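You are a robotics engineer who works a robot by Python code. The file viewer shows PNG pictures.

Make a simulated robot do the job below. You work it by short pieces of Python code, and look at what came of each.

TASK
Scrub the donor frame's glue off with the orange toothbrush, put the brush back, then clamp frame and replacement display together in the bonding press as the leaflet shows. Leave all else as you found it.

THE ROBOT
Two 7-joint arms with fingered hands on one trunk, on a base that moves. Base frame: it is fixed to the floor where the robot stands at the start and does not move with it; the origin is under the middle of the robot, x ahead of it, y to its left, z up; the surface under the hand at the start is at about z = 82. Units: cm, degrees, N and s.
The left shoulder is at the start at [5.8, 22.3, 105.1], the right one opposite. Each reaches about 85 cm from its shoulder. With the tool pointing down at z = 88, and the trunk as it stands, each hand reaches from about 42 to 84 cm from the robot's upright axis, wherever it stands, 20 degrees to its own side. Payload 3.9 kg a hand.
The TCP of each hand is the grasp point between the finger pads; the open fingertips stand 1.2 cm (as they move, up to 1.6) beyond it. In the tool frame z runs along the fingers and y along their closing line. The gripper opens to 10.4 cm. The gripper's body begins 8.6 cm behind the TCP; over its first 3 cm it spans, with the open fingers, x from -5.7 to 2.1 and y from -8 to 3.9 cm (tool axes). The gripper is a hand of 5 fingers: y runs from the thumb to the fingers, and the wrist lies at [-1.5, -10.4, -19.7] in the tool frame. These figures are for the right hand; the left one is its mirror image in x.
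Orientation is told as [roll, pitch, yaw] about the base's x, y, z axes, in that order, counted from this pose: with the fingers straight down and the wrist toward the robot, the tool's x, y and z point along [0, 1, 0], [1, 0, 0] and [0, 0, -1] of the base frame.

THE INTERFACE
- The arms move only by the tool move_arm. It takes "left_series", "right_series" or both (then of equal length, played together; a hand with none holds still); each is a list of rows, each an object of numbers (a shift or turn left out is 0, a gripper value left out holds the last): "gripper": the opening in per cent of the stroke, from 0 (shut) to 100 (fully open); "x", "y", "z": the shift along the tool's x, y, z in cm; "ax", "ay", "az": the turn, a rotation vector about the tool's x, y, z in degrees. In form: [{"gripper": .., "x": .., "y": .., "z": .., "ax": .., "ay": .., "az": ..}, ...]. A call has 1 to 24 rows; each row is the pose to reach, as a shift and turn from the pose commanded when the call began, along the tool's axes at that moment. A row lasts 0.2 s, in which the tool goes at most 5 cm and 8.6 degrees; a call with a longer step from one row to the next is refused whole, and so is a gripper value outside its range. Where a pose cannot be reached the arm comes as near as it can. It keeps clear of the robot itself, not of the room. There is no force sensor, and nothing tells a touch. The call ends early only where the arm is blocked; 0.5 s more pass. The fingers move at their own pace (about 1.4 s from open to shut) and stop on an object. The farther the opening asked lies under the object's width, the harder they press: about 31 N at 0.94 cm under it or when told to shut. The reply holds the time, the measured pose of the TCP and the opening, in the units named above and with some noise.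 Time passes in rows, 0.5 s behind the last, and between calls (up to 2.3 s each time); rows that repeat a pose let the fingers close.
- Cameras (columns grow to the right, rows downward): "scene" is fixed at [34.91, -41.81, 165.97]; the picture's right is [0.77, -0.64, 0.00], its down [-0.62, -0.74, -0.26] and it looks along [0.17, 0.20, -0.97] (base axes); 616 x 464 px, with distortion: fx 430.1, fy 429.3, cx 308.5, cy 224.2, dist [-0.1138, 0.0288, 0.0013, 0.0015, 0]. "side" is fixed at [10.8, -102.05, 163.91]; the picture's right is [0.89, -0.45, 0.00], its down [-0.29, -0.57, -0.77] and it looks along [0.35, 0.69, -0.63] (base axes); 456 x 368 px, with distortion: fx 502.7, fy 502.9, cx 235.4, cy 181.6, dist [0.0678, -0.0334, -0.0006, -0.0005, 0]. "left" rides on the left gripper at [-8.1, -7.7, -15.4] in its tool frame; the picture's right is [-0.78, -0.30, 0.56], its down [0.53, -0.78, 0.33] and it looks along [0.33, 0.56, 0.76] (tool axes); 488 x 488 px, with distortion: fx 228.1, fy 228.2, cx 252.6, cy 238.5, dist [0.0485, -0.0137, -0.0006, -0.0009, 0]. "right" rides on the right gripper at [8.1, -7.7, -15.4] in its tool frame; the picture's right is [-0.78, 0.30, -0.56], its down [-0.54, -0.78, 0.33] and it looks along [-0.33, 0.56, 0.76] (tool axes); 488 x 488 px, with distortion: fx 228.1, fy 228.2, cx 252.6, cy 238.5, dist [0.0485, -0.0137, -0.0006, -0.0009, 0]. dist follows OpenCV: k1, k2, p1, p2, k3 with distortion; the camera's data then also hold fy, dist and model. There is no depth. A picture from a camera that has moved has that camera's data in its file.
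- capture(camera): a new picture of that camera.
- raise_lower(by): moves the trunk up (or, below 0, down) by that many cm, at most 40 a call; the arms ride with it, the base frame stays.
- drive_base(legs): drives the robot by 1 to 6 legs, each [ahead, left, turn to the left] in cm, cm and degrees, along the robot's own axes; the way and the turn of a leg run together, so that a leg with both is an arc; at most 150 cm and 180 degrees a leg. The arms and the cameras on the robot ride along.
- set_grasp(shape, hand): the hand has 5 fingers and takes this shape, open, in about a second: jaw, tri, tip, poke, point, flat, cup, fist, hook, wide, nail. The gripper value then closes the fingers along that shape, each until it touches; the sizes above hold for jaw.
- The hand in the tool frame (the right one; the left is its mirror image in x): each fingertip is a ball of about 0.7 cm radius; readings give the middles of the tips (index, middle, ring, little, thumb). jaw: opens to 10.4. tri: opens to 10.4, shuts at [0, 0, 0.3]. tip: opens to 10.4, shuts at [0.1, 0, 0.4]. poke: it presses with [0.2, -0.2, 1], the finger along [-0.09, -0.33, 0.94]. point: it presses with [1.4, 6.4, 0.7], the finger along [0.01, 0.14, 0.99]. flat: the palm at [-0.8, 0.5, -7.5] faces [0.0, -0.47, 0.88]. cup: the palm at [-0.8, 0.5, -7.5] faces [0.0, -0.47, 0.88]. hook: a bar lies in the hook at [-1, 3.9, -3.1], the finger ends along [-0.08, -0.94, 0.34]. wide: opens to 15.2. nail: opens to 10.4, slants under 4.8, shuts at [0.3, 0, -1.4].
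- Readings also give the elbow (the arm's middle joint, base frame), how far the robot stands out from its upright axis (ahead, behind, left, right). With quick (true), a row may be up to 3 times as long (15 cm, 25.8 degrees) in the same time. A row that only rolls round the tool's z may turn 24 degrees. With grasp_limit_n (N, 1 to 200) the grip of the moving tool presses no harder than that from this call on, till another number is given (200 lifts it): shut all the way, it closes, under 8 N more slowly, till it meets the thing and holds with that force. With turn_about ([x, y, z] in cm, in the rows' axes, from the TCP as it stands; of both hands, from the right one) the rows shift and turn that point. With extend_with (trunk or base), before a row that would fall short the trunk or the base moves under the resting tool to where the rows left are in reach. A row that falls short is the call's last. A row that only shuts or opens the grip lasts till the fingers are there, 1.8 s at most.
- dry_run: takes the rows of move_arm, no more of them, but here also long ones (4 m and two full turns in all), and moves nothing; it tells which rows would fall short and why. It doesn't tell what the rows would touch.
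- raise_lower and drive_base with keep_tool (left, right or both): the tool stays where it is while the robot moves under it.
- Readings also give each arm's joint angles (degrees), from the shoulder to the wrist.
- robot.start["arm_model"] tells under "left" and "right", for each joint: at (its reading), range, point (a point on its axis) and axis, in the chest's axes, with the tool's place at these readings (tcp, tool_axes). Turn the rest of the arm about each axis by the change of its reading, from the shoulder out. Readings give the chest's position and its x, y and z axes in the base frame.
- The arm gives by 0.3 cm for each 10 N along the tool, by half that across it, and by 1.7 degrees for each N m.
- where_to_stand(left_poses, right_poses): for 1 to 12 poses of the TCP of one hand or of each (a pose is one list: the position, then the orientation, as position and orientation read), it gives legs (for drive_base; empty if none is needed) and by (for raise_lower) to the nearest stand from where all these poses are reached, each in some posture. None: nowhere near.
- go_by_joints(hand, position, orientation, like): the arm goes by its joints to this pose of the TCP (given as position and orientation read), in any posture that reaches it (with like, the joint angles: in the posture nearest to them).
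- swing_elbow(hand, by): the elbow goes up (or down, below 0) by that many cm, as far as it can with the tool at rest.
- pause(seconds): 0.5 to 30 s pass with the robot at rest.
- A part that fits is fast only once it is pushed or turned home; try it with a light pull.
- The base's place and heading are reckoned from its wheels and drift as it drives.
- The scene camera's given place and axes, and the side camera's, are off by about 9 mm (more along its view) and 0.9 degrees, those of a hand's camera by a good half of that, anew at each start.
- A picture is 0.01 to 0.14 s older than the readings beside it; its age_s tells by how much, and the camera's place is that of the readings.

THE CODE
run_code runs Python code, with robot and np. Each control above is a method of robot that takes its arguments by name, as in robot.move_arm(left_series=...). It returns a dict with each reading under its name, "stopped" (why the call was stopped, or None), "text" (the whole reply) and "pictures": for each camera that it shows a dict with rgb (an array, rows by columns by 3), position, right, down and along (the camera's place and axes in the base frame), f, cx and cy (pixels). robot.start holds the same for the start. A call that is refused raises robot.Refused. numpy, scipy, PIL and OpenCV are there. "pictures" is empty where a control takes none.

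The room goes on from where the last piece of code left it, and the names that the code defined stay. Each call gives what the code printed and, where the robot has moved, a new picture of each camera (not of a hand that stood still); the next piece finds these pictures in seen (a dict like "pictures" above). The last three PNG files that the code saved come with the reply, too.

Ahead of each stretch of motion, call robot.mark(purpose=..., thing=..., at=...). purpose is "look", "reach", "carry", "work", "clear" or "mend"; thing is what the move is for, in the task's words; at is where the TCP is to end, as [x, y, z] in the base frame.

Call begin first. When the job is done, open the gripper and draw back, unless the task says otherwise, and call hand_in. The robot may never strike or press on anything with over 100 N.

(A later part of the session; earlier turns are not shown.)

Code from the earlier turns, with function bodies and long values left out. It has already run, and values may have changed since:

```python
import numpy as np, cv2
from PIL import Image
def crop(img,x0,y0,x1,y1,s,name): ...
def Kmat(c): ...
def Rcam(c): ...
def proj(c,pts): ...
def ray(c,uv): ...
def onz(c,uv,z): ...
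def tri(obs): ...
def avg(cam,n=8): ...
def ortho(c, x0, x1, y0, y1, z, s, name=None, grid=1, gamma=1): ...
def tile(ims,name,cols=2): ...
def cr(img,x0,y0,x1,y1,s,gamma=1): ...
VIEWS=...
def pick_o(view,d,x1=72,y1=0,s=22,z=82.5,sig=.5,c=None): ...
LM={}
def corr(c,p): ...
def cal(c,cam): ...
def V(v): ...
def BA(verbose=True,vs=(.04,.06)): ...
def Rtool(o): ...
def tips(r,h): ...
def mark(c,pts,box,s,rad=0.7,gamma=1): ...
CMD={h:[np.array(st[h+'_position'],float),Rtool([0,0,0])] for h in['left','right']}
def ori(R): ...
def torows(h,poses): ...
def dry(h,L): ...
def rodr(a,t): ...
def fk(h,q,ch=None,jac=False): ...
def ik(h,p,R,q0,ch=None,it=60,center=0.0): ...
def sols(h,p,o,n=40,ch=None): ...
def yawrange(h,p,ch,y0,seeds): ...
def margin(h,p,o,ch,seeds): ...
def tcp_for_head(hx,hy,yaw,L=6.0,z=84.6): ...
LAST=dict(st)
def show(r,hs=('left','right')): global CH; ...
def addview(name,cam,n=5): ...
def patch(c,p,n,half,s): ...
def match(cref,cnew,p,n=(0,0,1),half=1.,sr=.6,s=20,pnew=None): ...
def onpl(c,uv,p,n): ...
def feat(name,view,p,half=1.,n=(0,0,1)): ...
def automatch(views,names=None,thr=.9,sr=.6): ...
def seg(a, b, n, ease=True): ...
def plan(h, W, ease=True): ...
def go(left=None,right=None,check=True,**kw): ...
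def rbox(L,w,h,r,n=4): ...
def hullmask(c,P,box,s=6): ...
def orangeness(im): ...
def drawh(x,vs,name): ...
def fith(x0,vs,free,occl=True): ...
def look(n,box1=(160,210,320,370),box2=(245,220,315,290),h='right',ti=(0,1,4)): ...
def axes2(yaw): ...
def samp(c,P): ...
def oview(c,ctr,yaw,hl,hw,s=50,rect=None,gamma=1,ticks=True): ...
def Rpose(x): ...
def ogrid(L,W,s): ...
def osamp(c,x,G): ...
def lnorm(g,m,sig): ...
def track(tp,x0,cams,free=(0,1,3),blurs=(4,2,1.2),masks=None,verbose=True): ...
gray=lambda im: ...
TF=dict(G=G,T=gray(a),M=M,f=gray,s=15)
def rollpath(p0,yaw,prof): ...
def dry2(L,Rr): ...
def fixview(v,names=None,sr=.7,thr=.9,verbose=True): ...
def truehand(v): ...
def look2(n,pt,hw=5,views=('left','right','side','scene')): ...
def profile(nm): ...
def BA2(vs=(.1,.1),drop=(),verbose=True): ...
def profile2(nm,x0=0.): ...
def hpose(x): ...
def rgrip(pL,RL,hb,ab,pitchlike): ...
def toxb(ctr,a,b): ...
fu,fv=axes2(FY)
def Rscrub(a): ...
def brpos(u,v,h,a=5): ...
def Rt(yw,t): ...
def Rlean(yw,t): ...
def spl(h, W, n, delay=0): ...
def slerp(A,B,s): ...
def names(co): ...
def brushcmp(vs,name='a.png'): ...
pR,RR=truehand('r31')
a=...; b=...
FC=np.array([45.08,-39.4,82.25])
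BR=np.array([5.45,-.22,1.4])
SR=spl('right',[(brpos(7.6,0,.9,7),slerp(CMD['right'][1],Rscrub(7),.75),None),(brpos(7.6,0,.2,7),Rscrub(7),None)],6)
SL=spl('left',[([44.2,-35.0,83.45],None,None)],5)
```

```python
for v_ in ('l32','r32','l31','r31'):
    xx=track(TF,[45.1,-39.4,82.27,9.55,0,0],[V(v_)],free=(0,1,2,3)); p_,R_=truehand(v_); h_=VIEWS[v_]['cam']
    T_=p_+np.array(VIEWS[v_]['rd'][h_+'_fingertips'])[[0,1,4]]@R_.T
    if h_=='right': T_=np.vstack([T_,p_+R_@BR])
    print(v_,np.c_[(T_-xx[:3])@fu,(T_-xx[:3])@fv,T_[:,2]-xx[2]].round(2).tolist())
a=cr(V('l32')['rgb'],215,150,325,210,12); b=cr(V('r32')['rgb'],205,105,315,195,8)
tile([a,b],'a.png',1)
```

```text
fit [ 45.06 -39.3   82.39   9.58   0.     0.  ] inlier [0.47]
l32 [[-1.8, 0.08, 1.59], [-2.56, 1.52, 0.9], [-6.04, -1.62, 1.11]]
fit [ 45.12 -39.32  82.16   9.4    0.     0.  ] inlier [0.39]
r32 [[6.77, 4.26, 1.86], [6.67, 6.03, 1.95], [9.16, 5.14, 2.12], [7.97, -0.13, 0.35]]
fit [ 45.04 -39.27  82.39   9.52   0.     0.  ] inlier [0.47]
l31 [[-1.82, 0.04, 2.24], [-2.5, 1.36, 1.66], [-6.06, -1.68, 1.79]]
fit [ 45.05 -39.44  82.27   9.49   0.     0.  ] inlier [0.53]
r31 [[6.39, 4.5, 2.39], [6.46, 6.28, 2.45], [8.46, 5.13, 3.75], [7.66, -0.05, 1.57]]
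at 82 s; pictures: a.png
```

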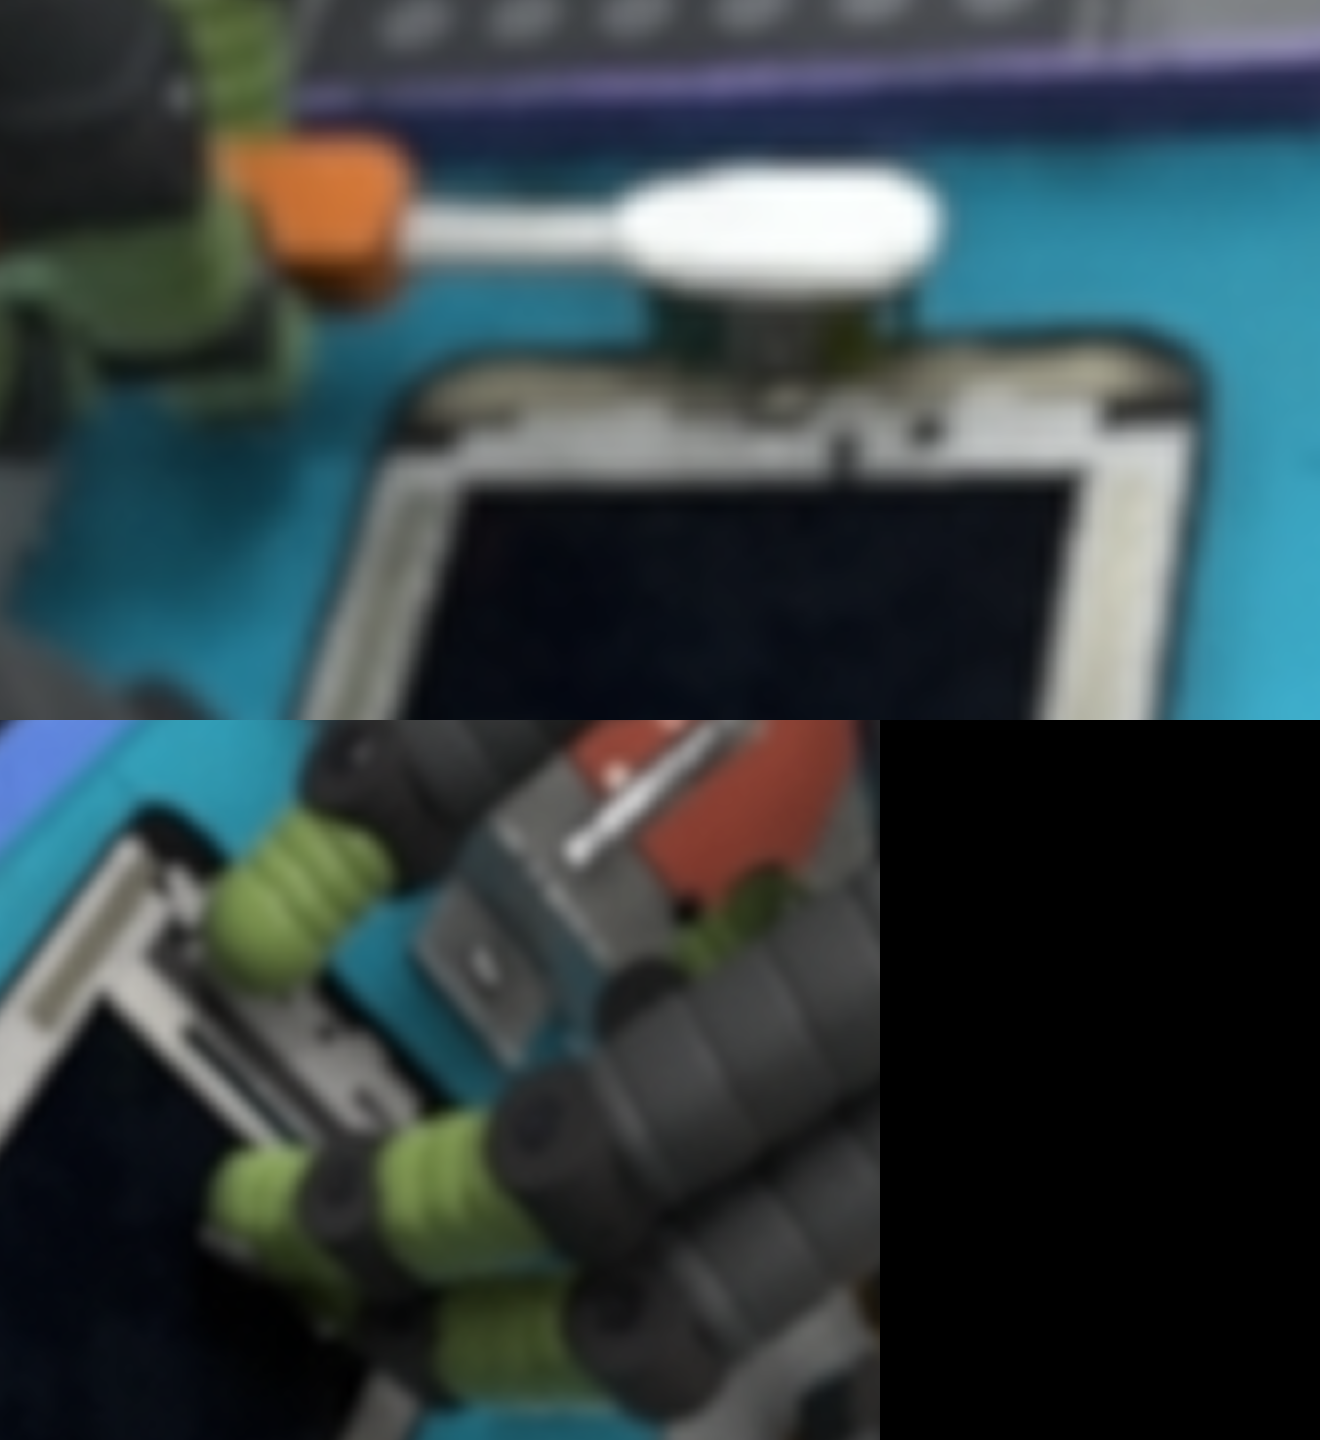

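```python
def scrub(u,h,nstroke,amp=2.6,per=3,a=7,start=0.,lift=None,sgn=1):
    S=[]; ph0=np.arcsin(start/amp)
    vs=[amp*np.sin(ph0+sgn*np.pi*i/per) for i in range(1,nstroke*per+1)]
    for i,v_ in enumerate(vs): S.append((brpos(u,v_,h,a),Rscrub(a),0.))
    return S
robot.mark(purpose='work',thing="donor frame's glue",at=brpos(7.35,-2.6,-.3,7).round(1).tolist())
vs=[0,1.8,2.7]+[1.35,-1.35,-2.7,-1.35,1.35,2.7]*3+[1.35,-1.35,-2.7]
S=[(brpos(7.35,v_,-.33 if i else -.2,7),Rscrub(7),0.) for i,v_ in enumerate(vs)]
r=go(right=S)
look2(33,FC+7*fu,6,('left','right'))
for v_ in ('l33','r33'):
    fixview(v_); print(truehand(v_)[0].round(2),ori(truehand(v_)[1]).round(1))
x3=track(TF,[45.1,-39.4,82.27,9.55,0,0],[V('l33'),V('r33')],free=(0,1,2,3))
brushcmp(['r32','r33'],'b.png')
```

```text
t 87.0 stopped None base [-0.18, 0.06, -0.2] chest [1.94, -0.28, 105.61]
right [48.61, -45.97, 83.84] [-6.9, 0.0, 99.5] cmd [ 48.77 -46.01  83.97] [-7.   0.  99.6] w 0.69 q [  80.   68.  -62.   66.  117.  -97. -102.]
   tips [[0.89, 0.88, 0.38], [-0.85, 1.08, 0.4], [-2.44, -0.41, -6.54], [-3.7, -0.6, -7.08], [0.0, -1.39, 0.27]]
l33 2 rms 0.21 [ 0.04 -0.07  0.04 -0.   -0.04 -0.  ] ['pp1', 'pp3']
[ 44.01 -35.13  83.86] [-19.9  -3.1 -49.1]
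r33 6 rms 0.29 [-0.29  0.1  -0.07 -0.07 -0.08  0.01] ['L6', 'L5', 'pp1', 'hR2', 'pp4', 'pp2']
[ 48.47 -46.17  83.7 ] [-6.9 -0.1 99.5]
fit [ 45.01 -39.31  82.24   8.37   0.     0.  ] inlier [0.41, 0.29]
at 87 s; pictures: scene, right, side, a.png, b.png
```

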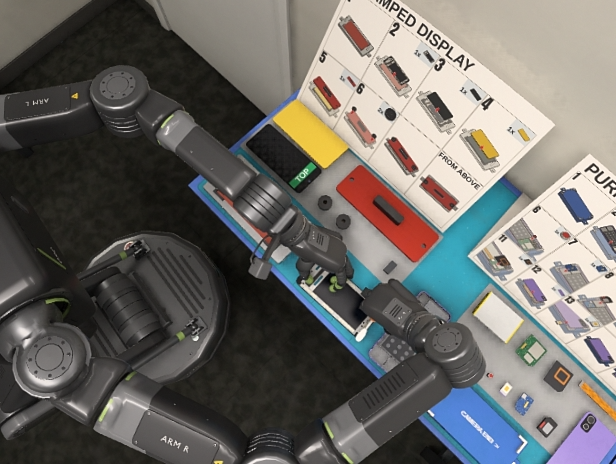

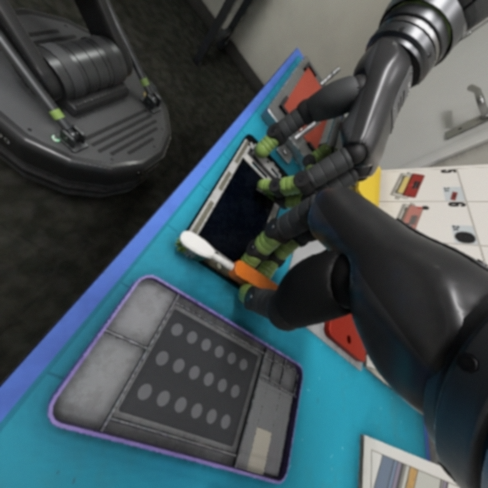

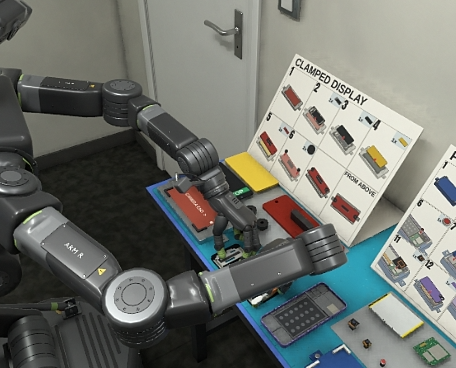

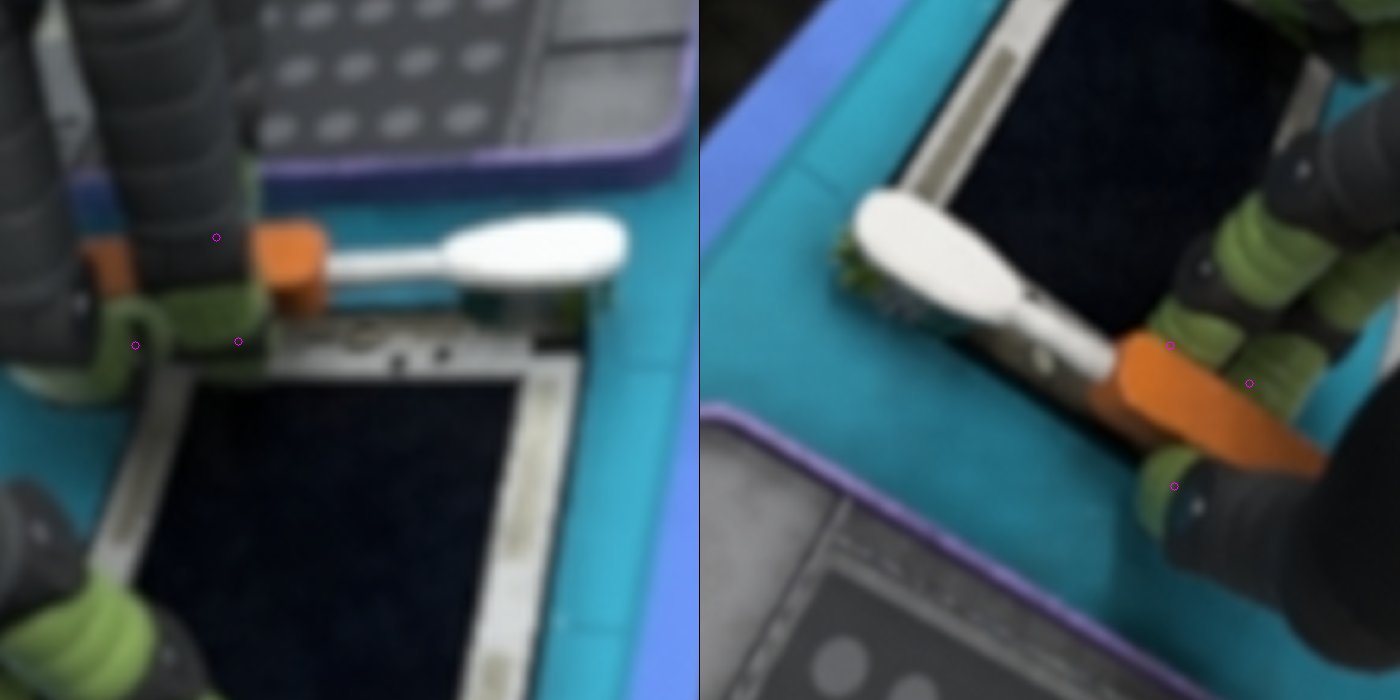

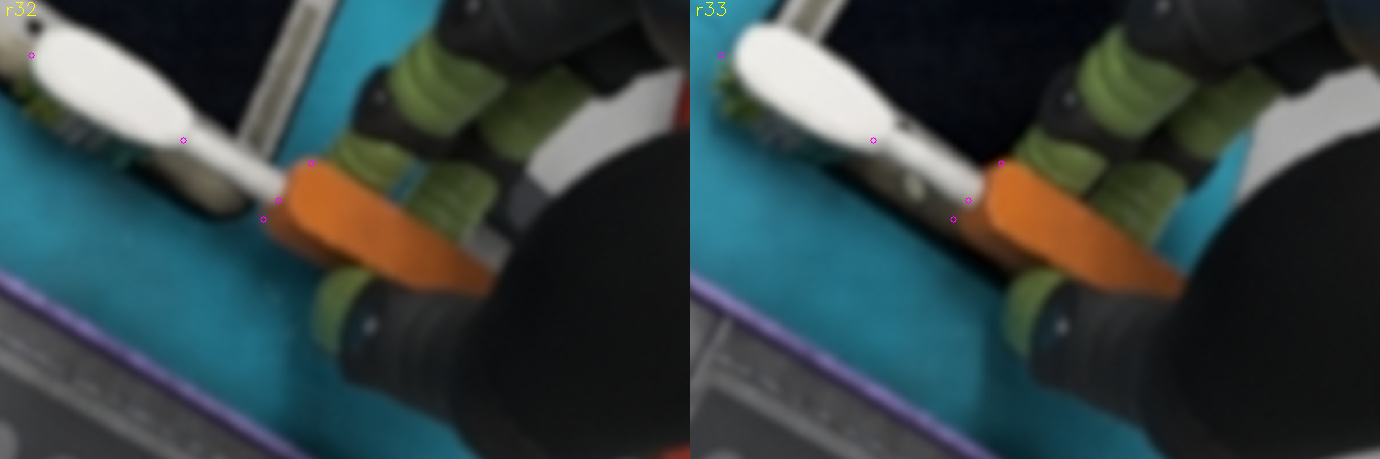

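```python
XFs={}
def endview(v_,x=None,s=70,gamma=.8):
    if x is None:
        x=track(TF,XFs.get('last',[45.05,-39.35,82.27,9,0,0]),[V(v_)],verbose=False); XFs[v_]=x
    u,v=axes2(x[3])
    im=oview(V(v_),x[:3]+7*u,x[3],2,4.3,s,gamma=gamma,ticks=False); cv2.putText(im,v_,(5,15),0,.6,(255,255,0),1); return im
tile([endview(k) for k in ('l31','l32','l33','r31','r32','r33')],'a.png',3)
print(XFs)
```

```text
{'l31': array([ 45.07866098, -39.32466503,  82.27      ,   9.51565015,   0.        ,   0.        ]), 'l32': array([ 45.09067877, -39.36167471,  82.27      ,   9.57467567,   0.        ,   0.        ]), 'l33': array([ 44.9915559 , -39.29141997,  82.27      ,   8.43052727,   0.        ,   0.        ]), 'r31': array([ 45.04714855, -39.44392533,  82.27      ,   9.48704735,   0.        ,   0.        ]), 'r32': array([ 45.11812534, -39.40439186,  82.27      ,   9.37756906,   0.        ,   0.        ]), 'r33': array([ 45.02971955, -39.3769507 ,  82.27      ,   8.25586053,   0.        ,   0.        ])}
at 87 s; pictures: a.png
```

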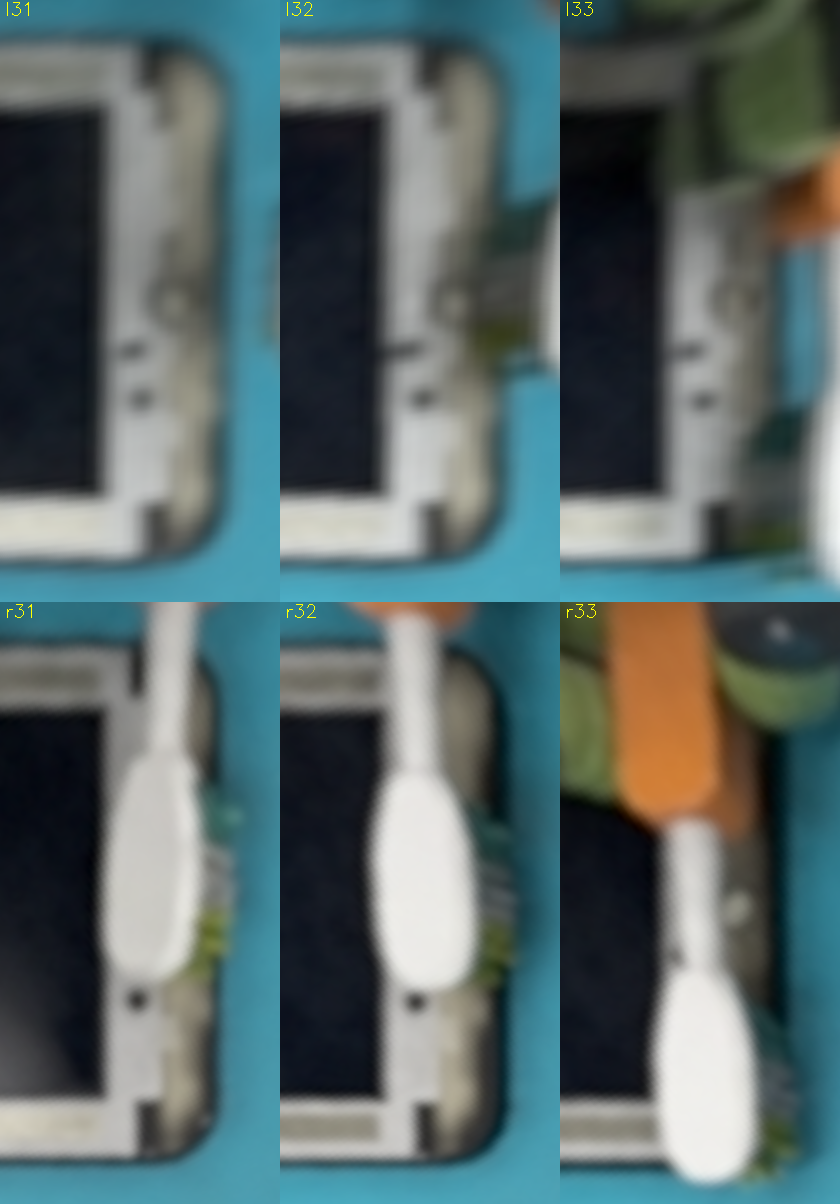

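```python
a=cr(V('l33')['rgb'],225,150,335,210,12); b=cr(V('r33')['rgb'],170,225,280,285,12)
tile([a,b],'a.png',1)
```

```text
at 87 s; pictures: a.png
```

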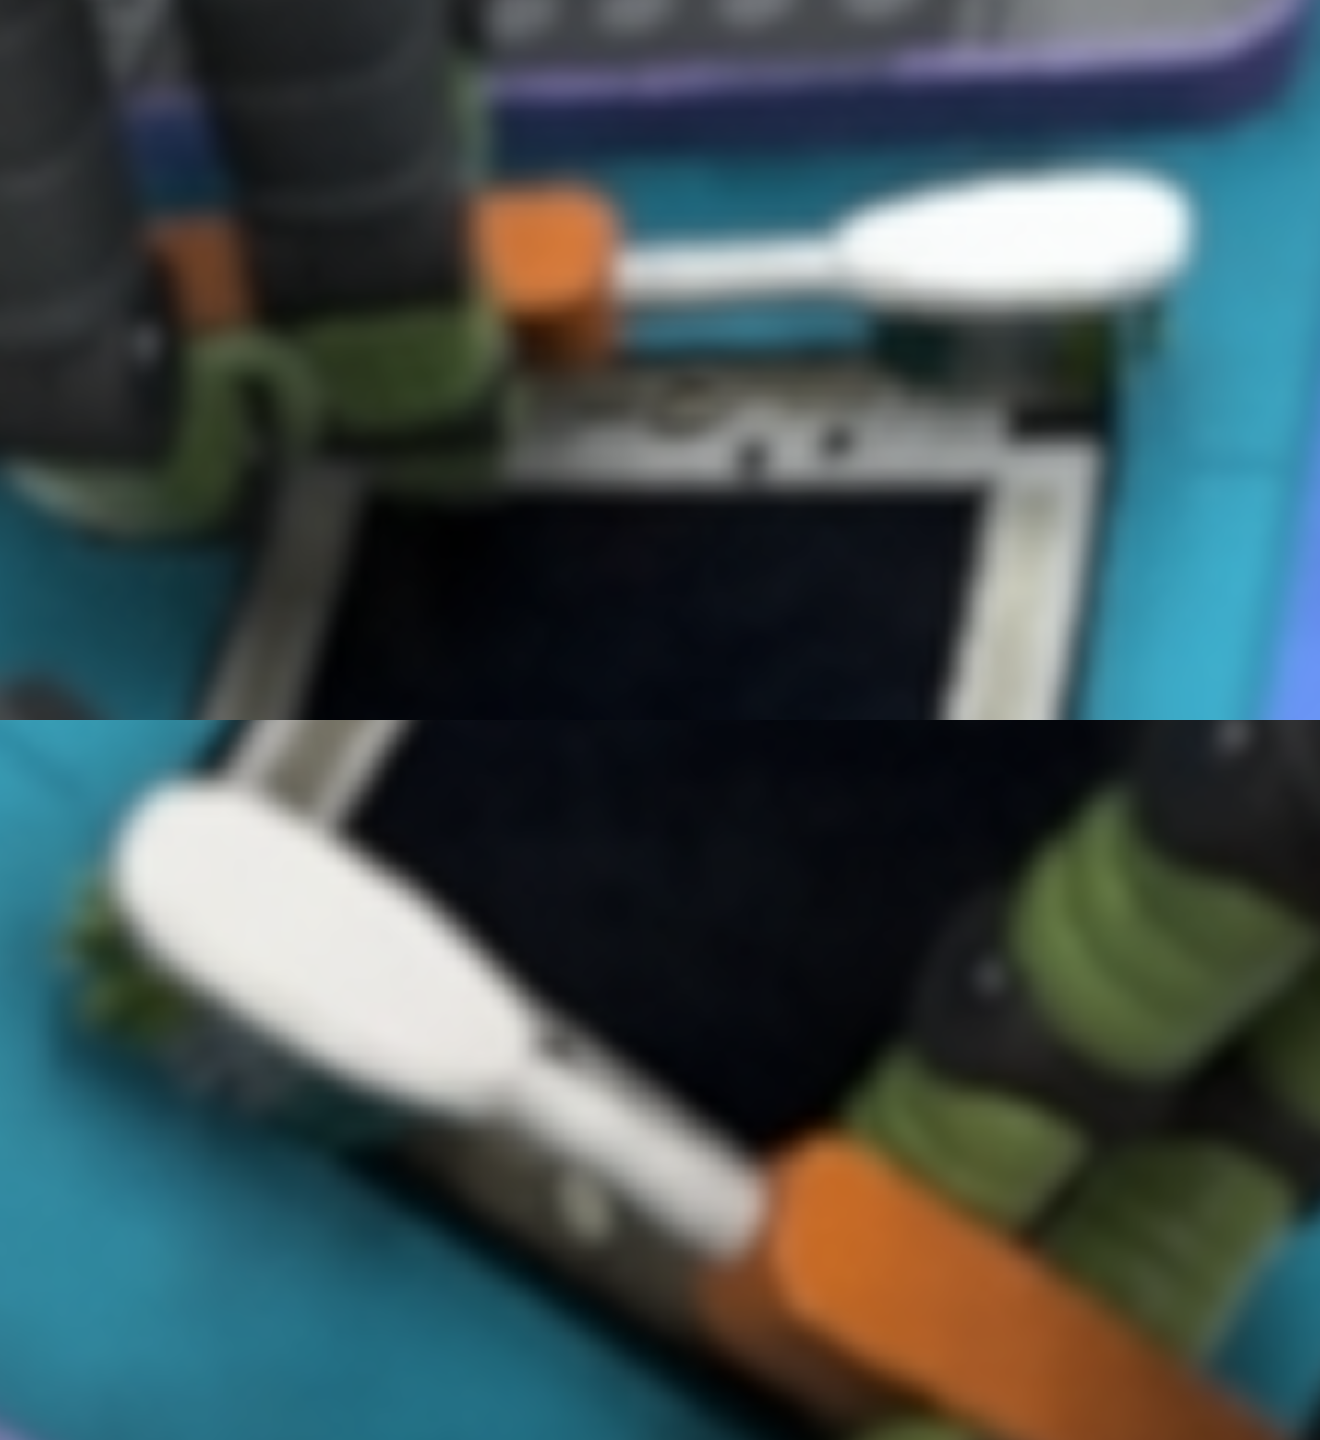

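```python
def brmeas(n,pts,o1,o2=(170,225)):
    pR,RR=truehand('r%d'%n); x=XFs['l%d'%n]; u,v=axes2(x[3])
    for k,(a,b) in pts.items():
        p,e=tri([(V('l%d'%n),np.array(a)/12+o1),(V('r%d'%n),np.array(b)/12+o2)]); print(n,k,'tool',((p-pR)@RR).round(2),'frame',np.round([(p-x[:3])@u,(p-x[:3])@v,p[2]-82.25],2),e[0])
brmeas(32,{'neckhead':((618,228),(482,358)),'neckhandle':((405,236),(728,502)),'tip':((940,220),(112,125))},(215,150))
brmeas(33,{'neckhead':((838,258),(515,360)),'neckhandle':((615,272),(750,505)),'tip':((1192,225),(135,112))},(225,150))
```

```text
32 neckhead tool [ 3.96 -0.24  0.2 ] frame [7.96 1.23 1.63] [0.1 0. ]
32 neckhandle tool [ 2.02 -0.15  0.32] frame [7.88 3.18 1.74] [0.1 0. ]
32 tip tool [ 6.69 -0.28 -0.  ] frame [ 8.   -1.5   1.51] [-0.6 -0.1]
33 neckhead tool [ 3.89 -0.46 -0.38] frame [ 7.85 -1.47  1.35] [-0. -0.]
33 neckhandle tool [ 2.01 -0.38 -0.18] frame [7.73 0.43 1.39] [0.1 0. ]
33 tip tool [ 6.65 -0.55 -0.78] frame [ 7.99 -4.25  1.42] [-0.5 -0.1]
at 87 s; pictures: none, as the robot has not moved
```

```python
FC=np.array([45.02,-39.33,82.25]); FY=8.6; fu,fv=axes2(FY)
robot.mark(purpose='work',thing="donor frame's glue",at=brpos(7.05,2.7,-.5,9).round(1).tolist())
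vs=[-1.35,1.35,2.8]+[1.4,-1.3,-2.6,-1.3,1.4,2.8]*3
S=[(brpos(7.05,v_,-.5,9),Rscrub(9),0.) for i,v_ in enumerate(vs)]
print(S[0][0],S[-1][0])
r=go(right=S,grasp_limit_n=11)
def after(n):
    look2(n,FC+7*fu,6,('left','right'))
    for v_ in ('l%d'%n,'r%d'%n):
        fixview(v_); print(truehand(v_)[0].round(2),ori(truehand(v_)[1]).round(1))
    tile([endview(k) for k in ('l31','l%d'%(n-1),'l%d'%n,'r31','r%d'%(n-1),'r%d'%n)],'c.png',3); XFs['last']=XFs['l%d'%n]; print(XFs['last'])
    brushcmp(['r%d'%(n-1),'r%d'%n],'b.png')
after(34)
```

```text
[ 49.81233764 -45.51289425  83.98533151] [ 53.91567662 -44.89232258  83.98533151]
t 91.7 stopped None base [-0.18, 0.06, -0.2] chest [1.97, -0.25, 105.59]
right [53.93, -44.87, 84.17] [-9.0, 0.0, 98.6] cmd [ 53.92 -44.89  83.99] [-9.   0.  98.6] w 0.61 q [  84.   58.  -60.   53.  112.  -99. -104.]
   tips [[0.89, 0.88, 0.38], [-0.9, 1.0, 0.39], [-2.44, -0.41, -6.54], [-3.7, -0.6, -7.08], [0.0, -1.39, 0.27]]
l34 4 rms 0.36 [ 0.04 -0.01  0.16 -0.01 -0.04 -0.08] ['pp1', 'pp2', 'pp3', 'pp4']
[ 44.09 -35.2   83.74] [-19.8  -3.1 -49.1]
r34 9 rms 0.18 [-0.26 -0.01 -0.24 -0.02 -0.   -0.08] ['L6', 'L2x', 'Lp3', 'L5', 'pp2', 'n1b', 'n2b', 'pp4', 'pp1']
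[ 53.67 -45.11  84.17] [-9.  -0.  98.6]
[ 44.97013239 -39.34622096  82.27         7.65902453   0.           0.        ]
at 92 s; pictures: scene, right, side, a.png, c.png, b.png
```

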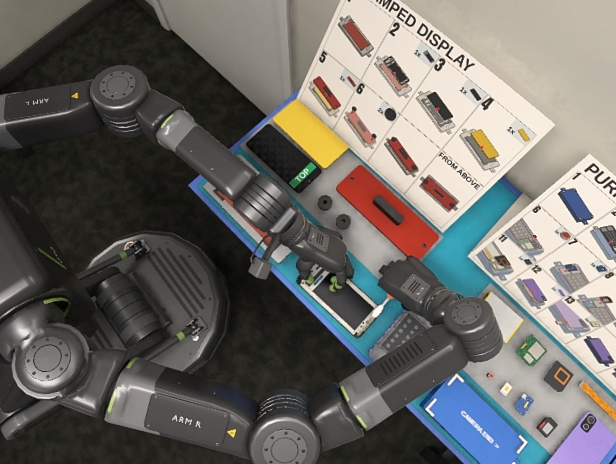

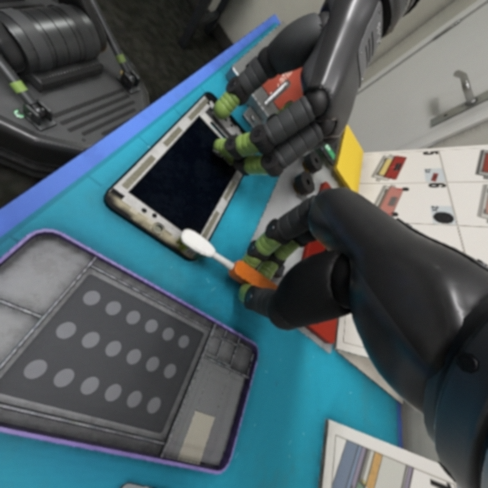

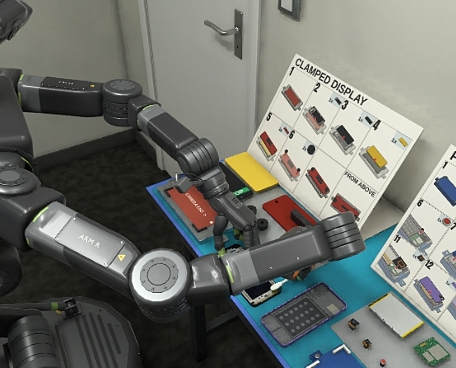

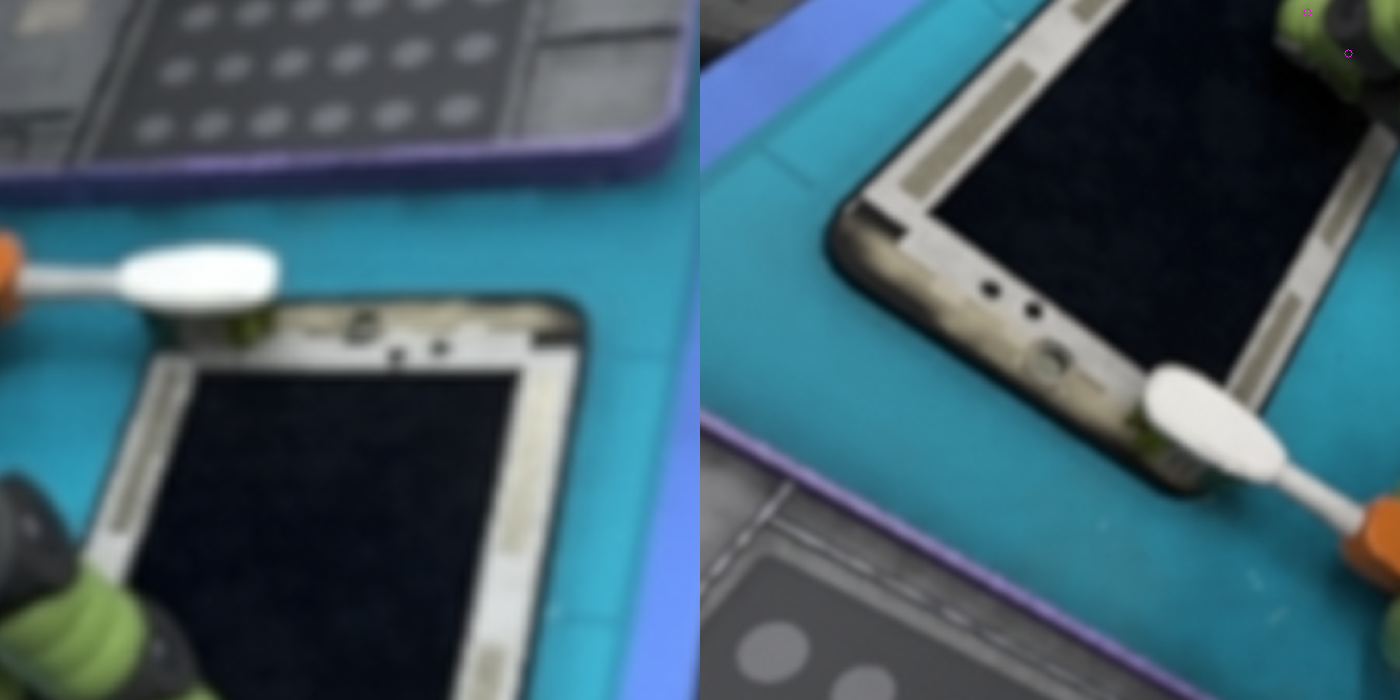

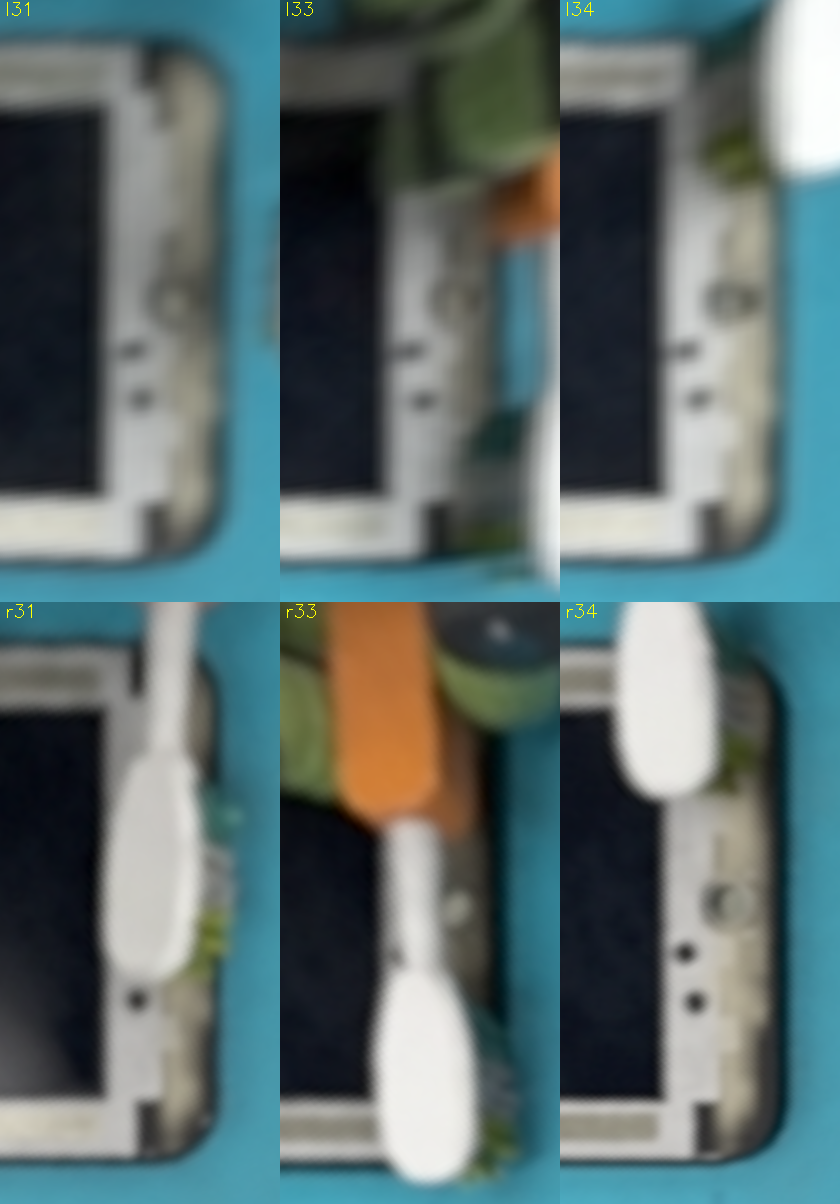

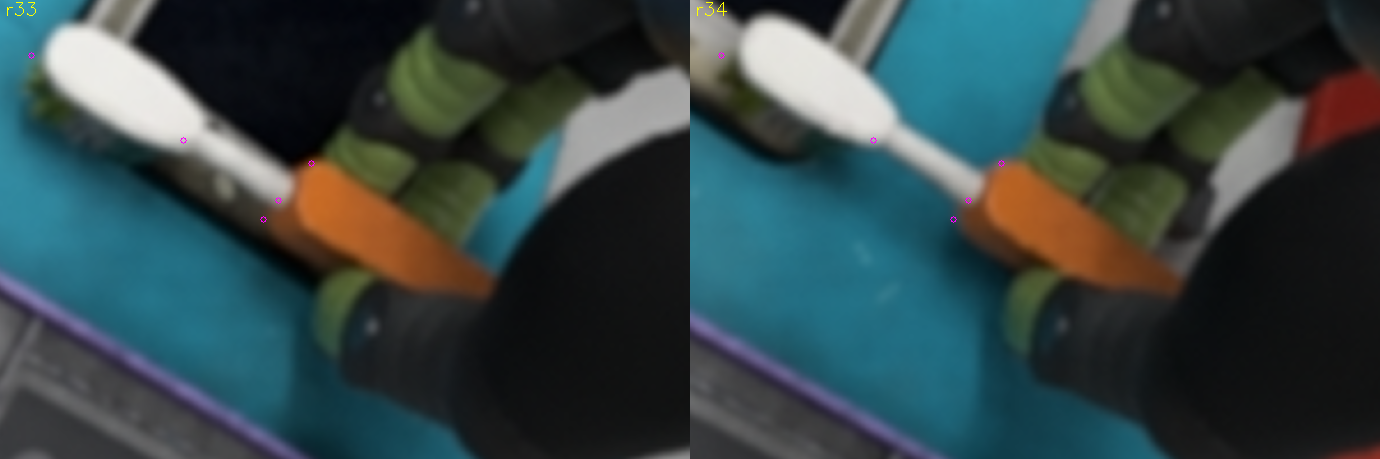

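```python
print([k for k in VIEWS])
P2=LM['L2']; print(P2,LM['L3'],LM['Lp1'],LM['Lp2'],LM['Lp3'])
L_=[]
for k in VIEWS:
    c=V(k); d=P2-c['position']; 
    if d@c['along']<=0: continue
    uv=proj(c,P2)
    if 0<uv[0]<c['rgb'].shape[1] and 0<uv[1]<c['rgb'].shape[0]: L_.append((round(float((d@c['along'])/c['f']),3),k,uv.round()))
L_.sort(key=lambda a:a[0]); print(L_[:20])
```

```text
['scene', 'side', 'r0', 'l0', 'r1', 'scene1', 'side1', 'r2', 'side2', 'r3', 'side3', 'r4', 'side4', 'scene4', 'r5', 'side5', 'r6', 'side6', 'r7', 'side7', 'r8', 'side8', 'r9', 'side9', 'r10', 'side10', 'r11', 'side11', 'r12', 'side12', 'r13', 'side13', 'r14', 'side14', 'r15', 'side15', 'r16', 'side16', 'r17', 'side17', 'l18', 'r18', 'side18', 'scene18', 'rp1', 'rp2', 'l19', 'r19', 'l20', 'r20', 'side20', 'scene20', 'l21', 'scene21', 'l22', 'scene22', 'l23', 'scene23', 'l24', 'r24', 'side24', 'scene24', 'l25', 'r25', 'side25', 'l26', 'r26', 'side26', 'l27', 'r27', 'l28', 'r28', 'l29', 'r29', 'l30', 'r30', 'side30', 'scene30', 'l31', 'r31', 'l32', 'r32', 'l33', 'r33', 'l34', 'r34']
[ 79.03718194 -11.63704184 104.62412118] [ 80.02851635 -21.60618725 104.74246304] [ 71.8674     -36.81133545  88.2194145 ] [ 71.1737432  -26.61985433  88.65787888] [ 69.75168772 -16.87707832  87.8799302 ]
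[(0.134, 'l0', array([217.,  62.])), (0.143, 'l19', array([ 40., 281.])), (0.167, 'scene', array([394.,  29.])), (0.167, 'scene1', array([394.,  29.])), (0.167, 'scene4', array([394.,  29.])), (0.167, 'scene18', array([394.,  29.])), (0.167, 'scene20', array([394.,  29.])), (0.167, 'scene21', array([394.,  29.])), (0.167, 'scene22', array([394.,  29.])), (0.167, 'scene23', array([394.,  29.])), (0.167, 'scene24', array([394.,  29.])), (0.167, 'scene30', array([394.,  29.])), (0.189, 'r18', array([213., 175.])), (0.19, 'rp1', array([213., 176.])), (0.19, 'rp2', array([213., 175.])), (0.19, 'r19', array([213., 175.])), (0.198, 'l24', array([227., 196.])), (0.198, 'l25', array([227., 196.])), (0.198, 'l26', array([227., 196.])), (0.198, 'l27', array([227., 196.]))]
at 92 s; pictures: none, as the robot has not moved
```

```python
Pl=np.array([LM[k] for k in ('L6','L2x','L3','L4','LF','LE','Lp1','Lp2','Lp3','L2','L5','Lp4','Lp5','L1x','Lp6','Lp7')])
c0=Pl.mean(0); n_=np.linalg.svd(Pl-c0)[2][2]; n_*=np.sign(n_[2]); e1=np.cross([0,0,1],n_); e1/=np.linalg.norm(e1); e2=np.cross(n_,e1); print(c0,n_,e1,e2,((Pl-c0)@n_).round(2))
def leaf(v_,a0,a1,b0,b1,s):
    A,B=np.meshgrid(np.arange(a0*s,a1*s)/s,-np.arange(-b1*s,-b0*s)/s)
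    im,ok=samp(V(v_),c0+A[...,None]*e1+B[...,None]*e2); im=np.clip(im,0,255); im[~ok]=0; return im.astype(np.uint8)
addview('scene34','scene',10)
Image.fromarray(leaf('scene34',-26,20,-16,18,28)).save('a.png')
Image.fromarray(leaf('l0',-26,20,-16,18,28)).save('b.png')
Image.fromarray(leaf('r18',-26,20,-16,18,28)).save('c.png')
```

```text
[ 75.54858008 -23.56735825  96.70675123] [-0.86113402 -0.08163908  0.50178009] [ 0.09438096 -0.99553615  0.        ] [0.49954022 0.04735849 0.86499523] [ 0.01  0.01  0.01  0.02 -0.01  0.   -0.01 -0.02  0.02 -0.01  0.03 -0.01 -0.    0.    0.   -0.05]
at 92 s; pictures: a.png, b.png, c.png
```

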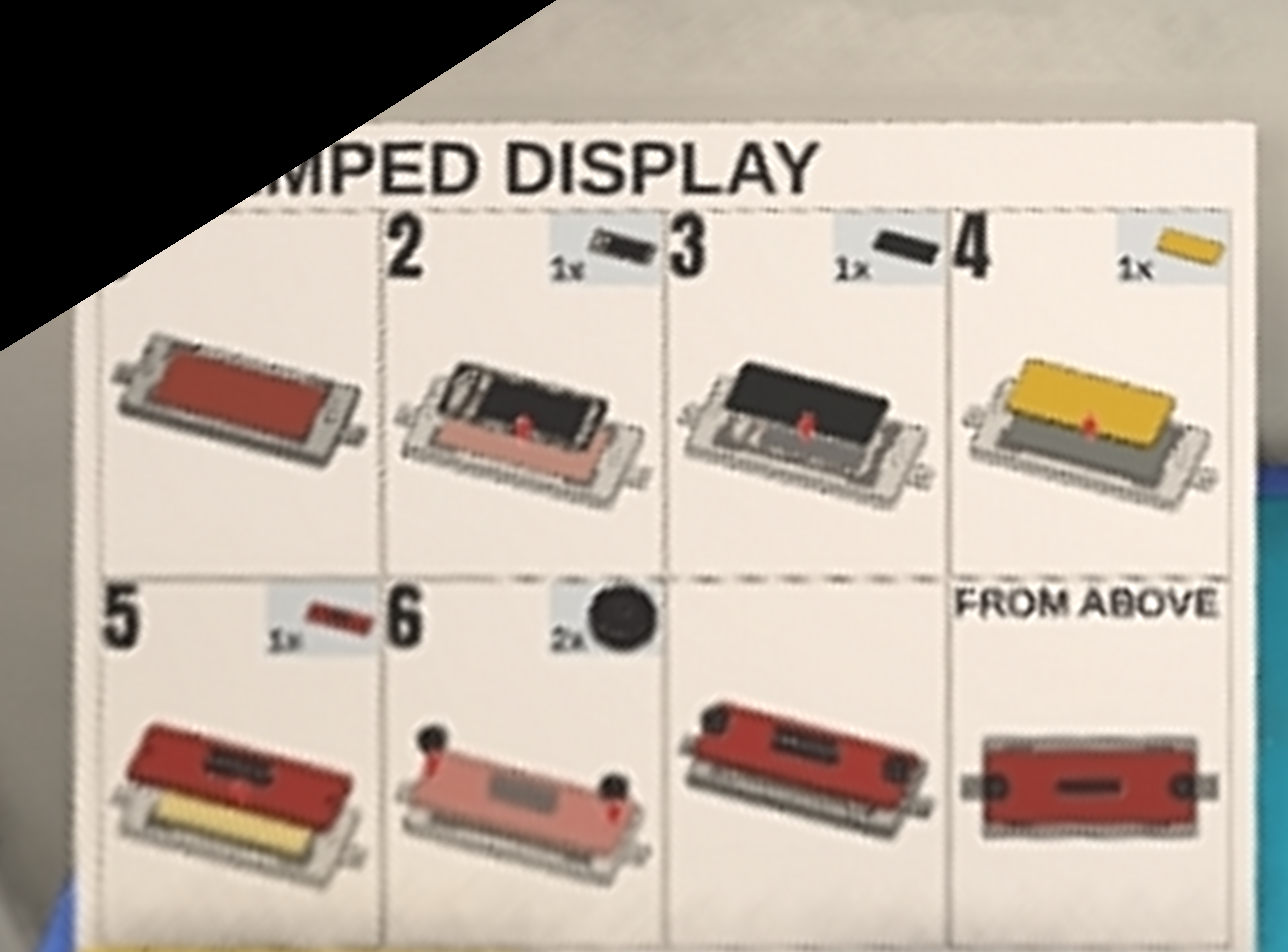

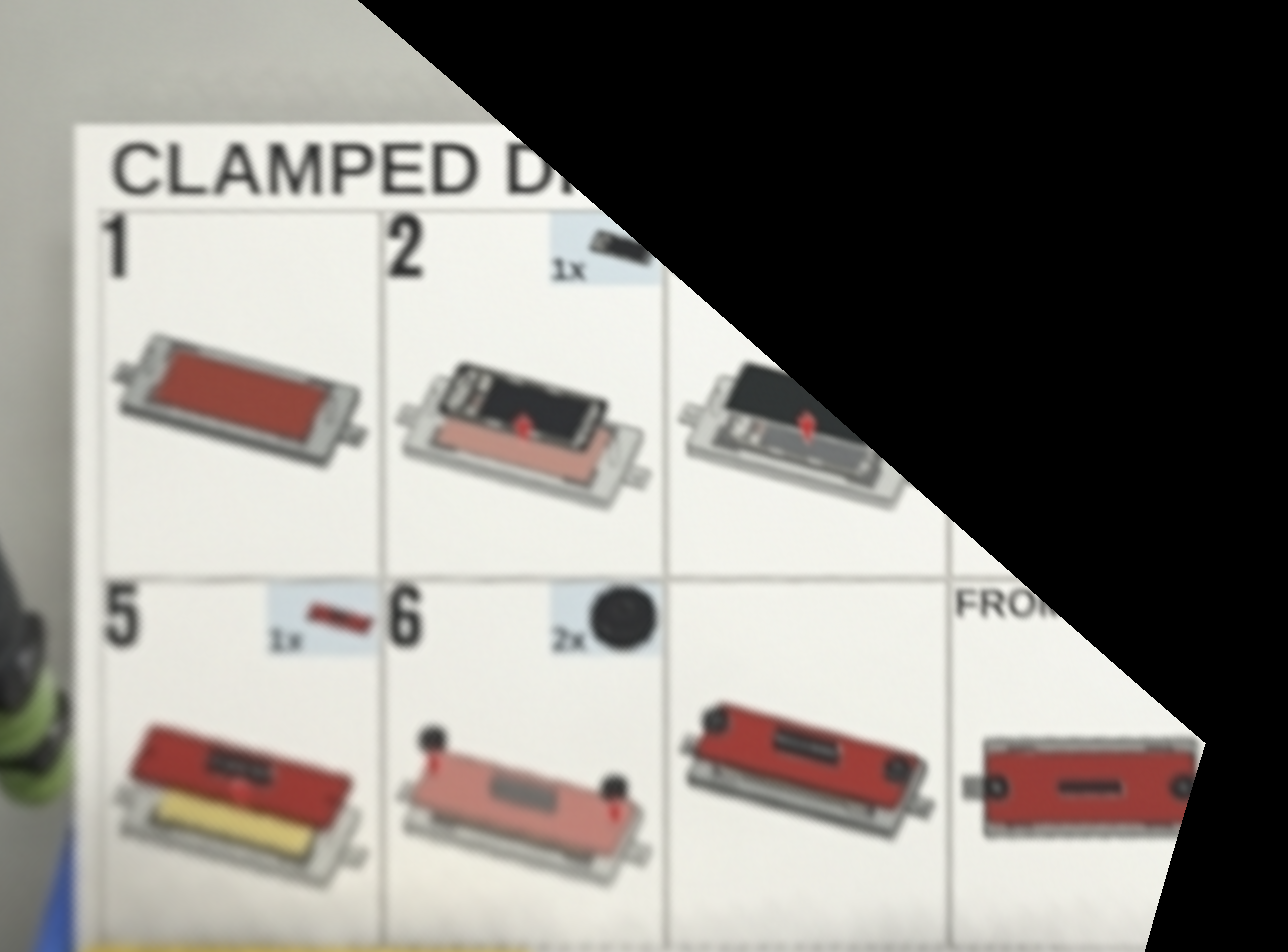

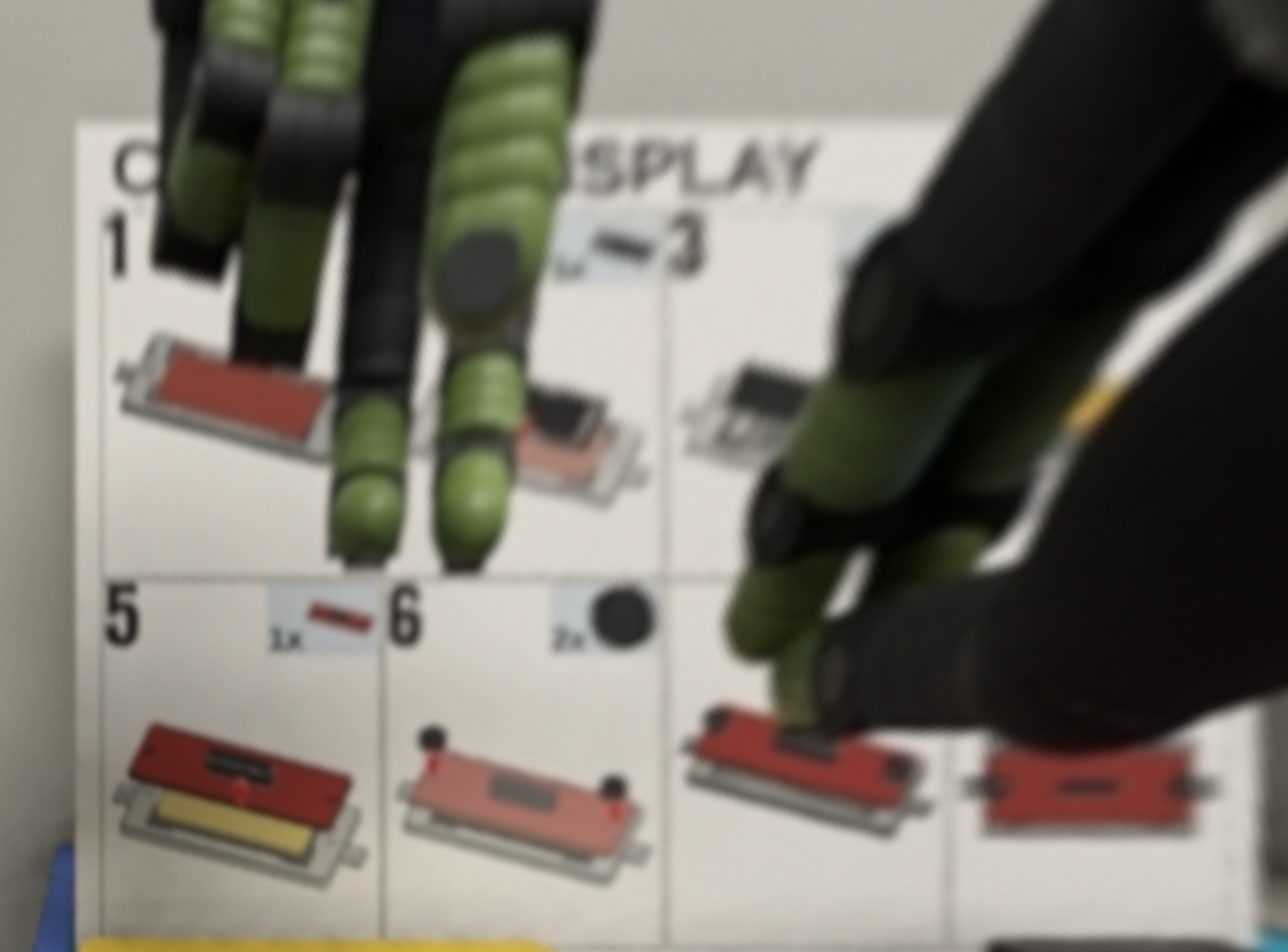

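```python
a=cr(V('l34')['rgb'],190,150,300,210,12); b=cr(V('r34')['rgb'],170,225,280,285,12)
tile([a,b],'a.png',1)
c=V('side'); addview('side34','side',10); q=proj(V('side34'),np.array([50,-46,83.5])); Image.fromarray(cr(V('side34')['rgb'],q[0]-40,q[1]-30,q[0]+40,q[1]+30,14)).save('b.png')
print(LAST['text'])
```

```text
time_s: 0.0
left_position: [50.12, -5.39, 103.38]
left_orientation: [0.0, 0.0, 0.1]
left_width: 10.37
left_shape: jaw
left_fingertips: [[-0.51, 5.81, 0.32], [1.13, 5.91, 0.41], [2.82, 6.04, 0.01], [4.36, 5.73, -1.91], [0.01, -5.87, 0.22]]
left_joint angles: [102.3, 2.9, -59.2, 92.9, 53.2, -115.2, 71.9]
left_elbow: [38.43, 22.15, 107.92]
right_position: [36.05, -33.99, 97.3]
right_orientation: [0.1, 0.0, 0.0]
right_width: 10.39
right_shape: jaw
right_fingertips: [[0.64, 5.76, 0.39], [-1.14, 5.89, 0.41], [-2.8, 5.9, -0.05], [-4.34, 5.66, -1.91], [-0.04, -5.89, 0.15]]
right_joint angles: [39.0, 119.7, -13.8, 138.0, -84.3, 54.0, -135.5]
right_elbow: [-0.46, -51.15, 119.61]
trunk travel left (down, up): [-17.5, 21.6]
robot x, y, heading: [-0.18, 0.06, -0.2]
stands out: [57.7, 42.4, 28.8, 59.3]
chest position: [2.04, -0.27, 105.75]
chest axes: [[0.9859, 0.0003, -0.1675], [0.0, 1.0, 0.002], [0.1675, -0.0019, 0.9859]]
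at 92 s; pictures: a.png, b.png
```

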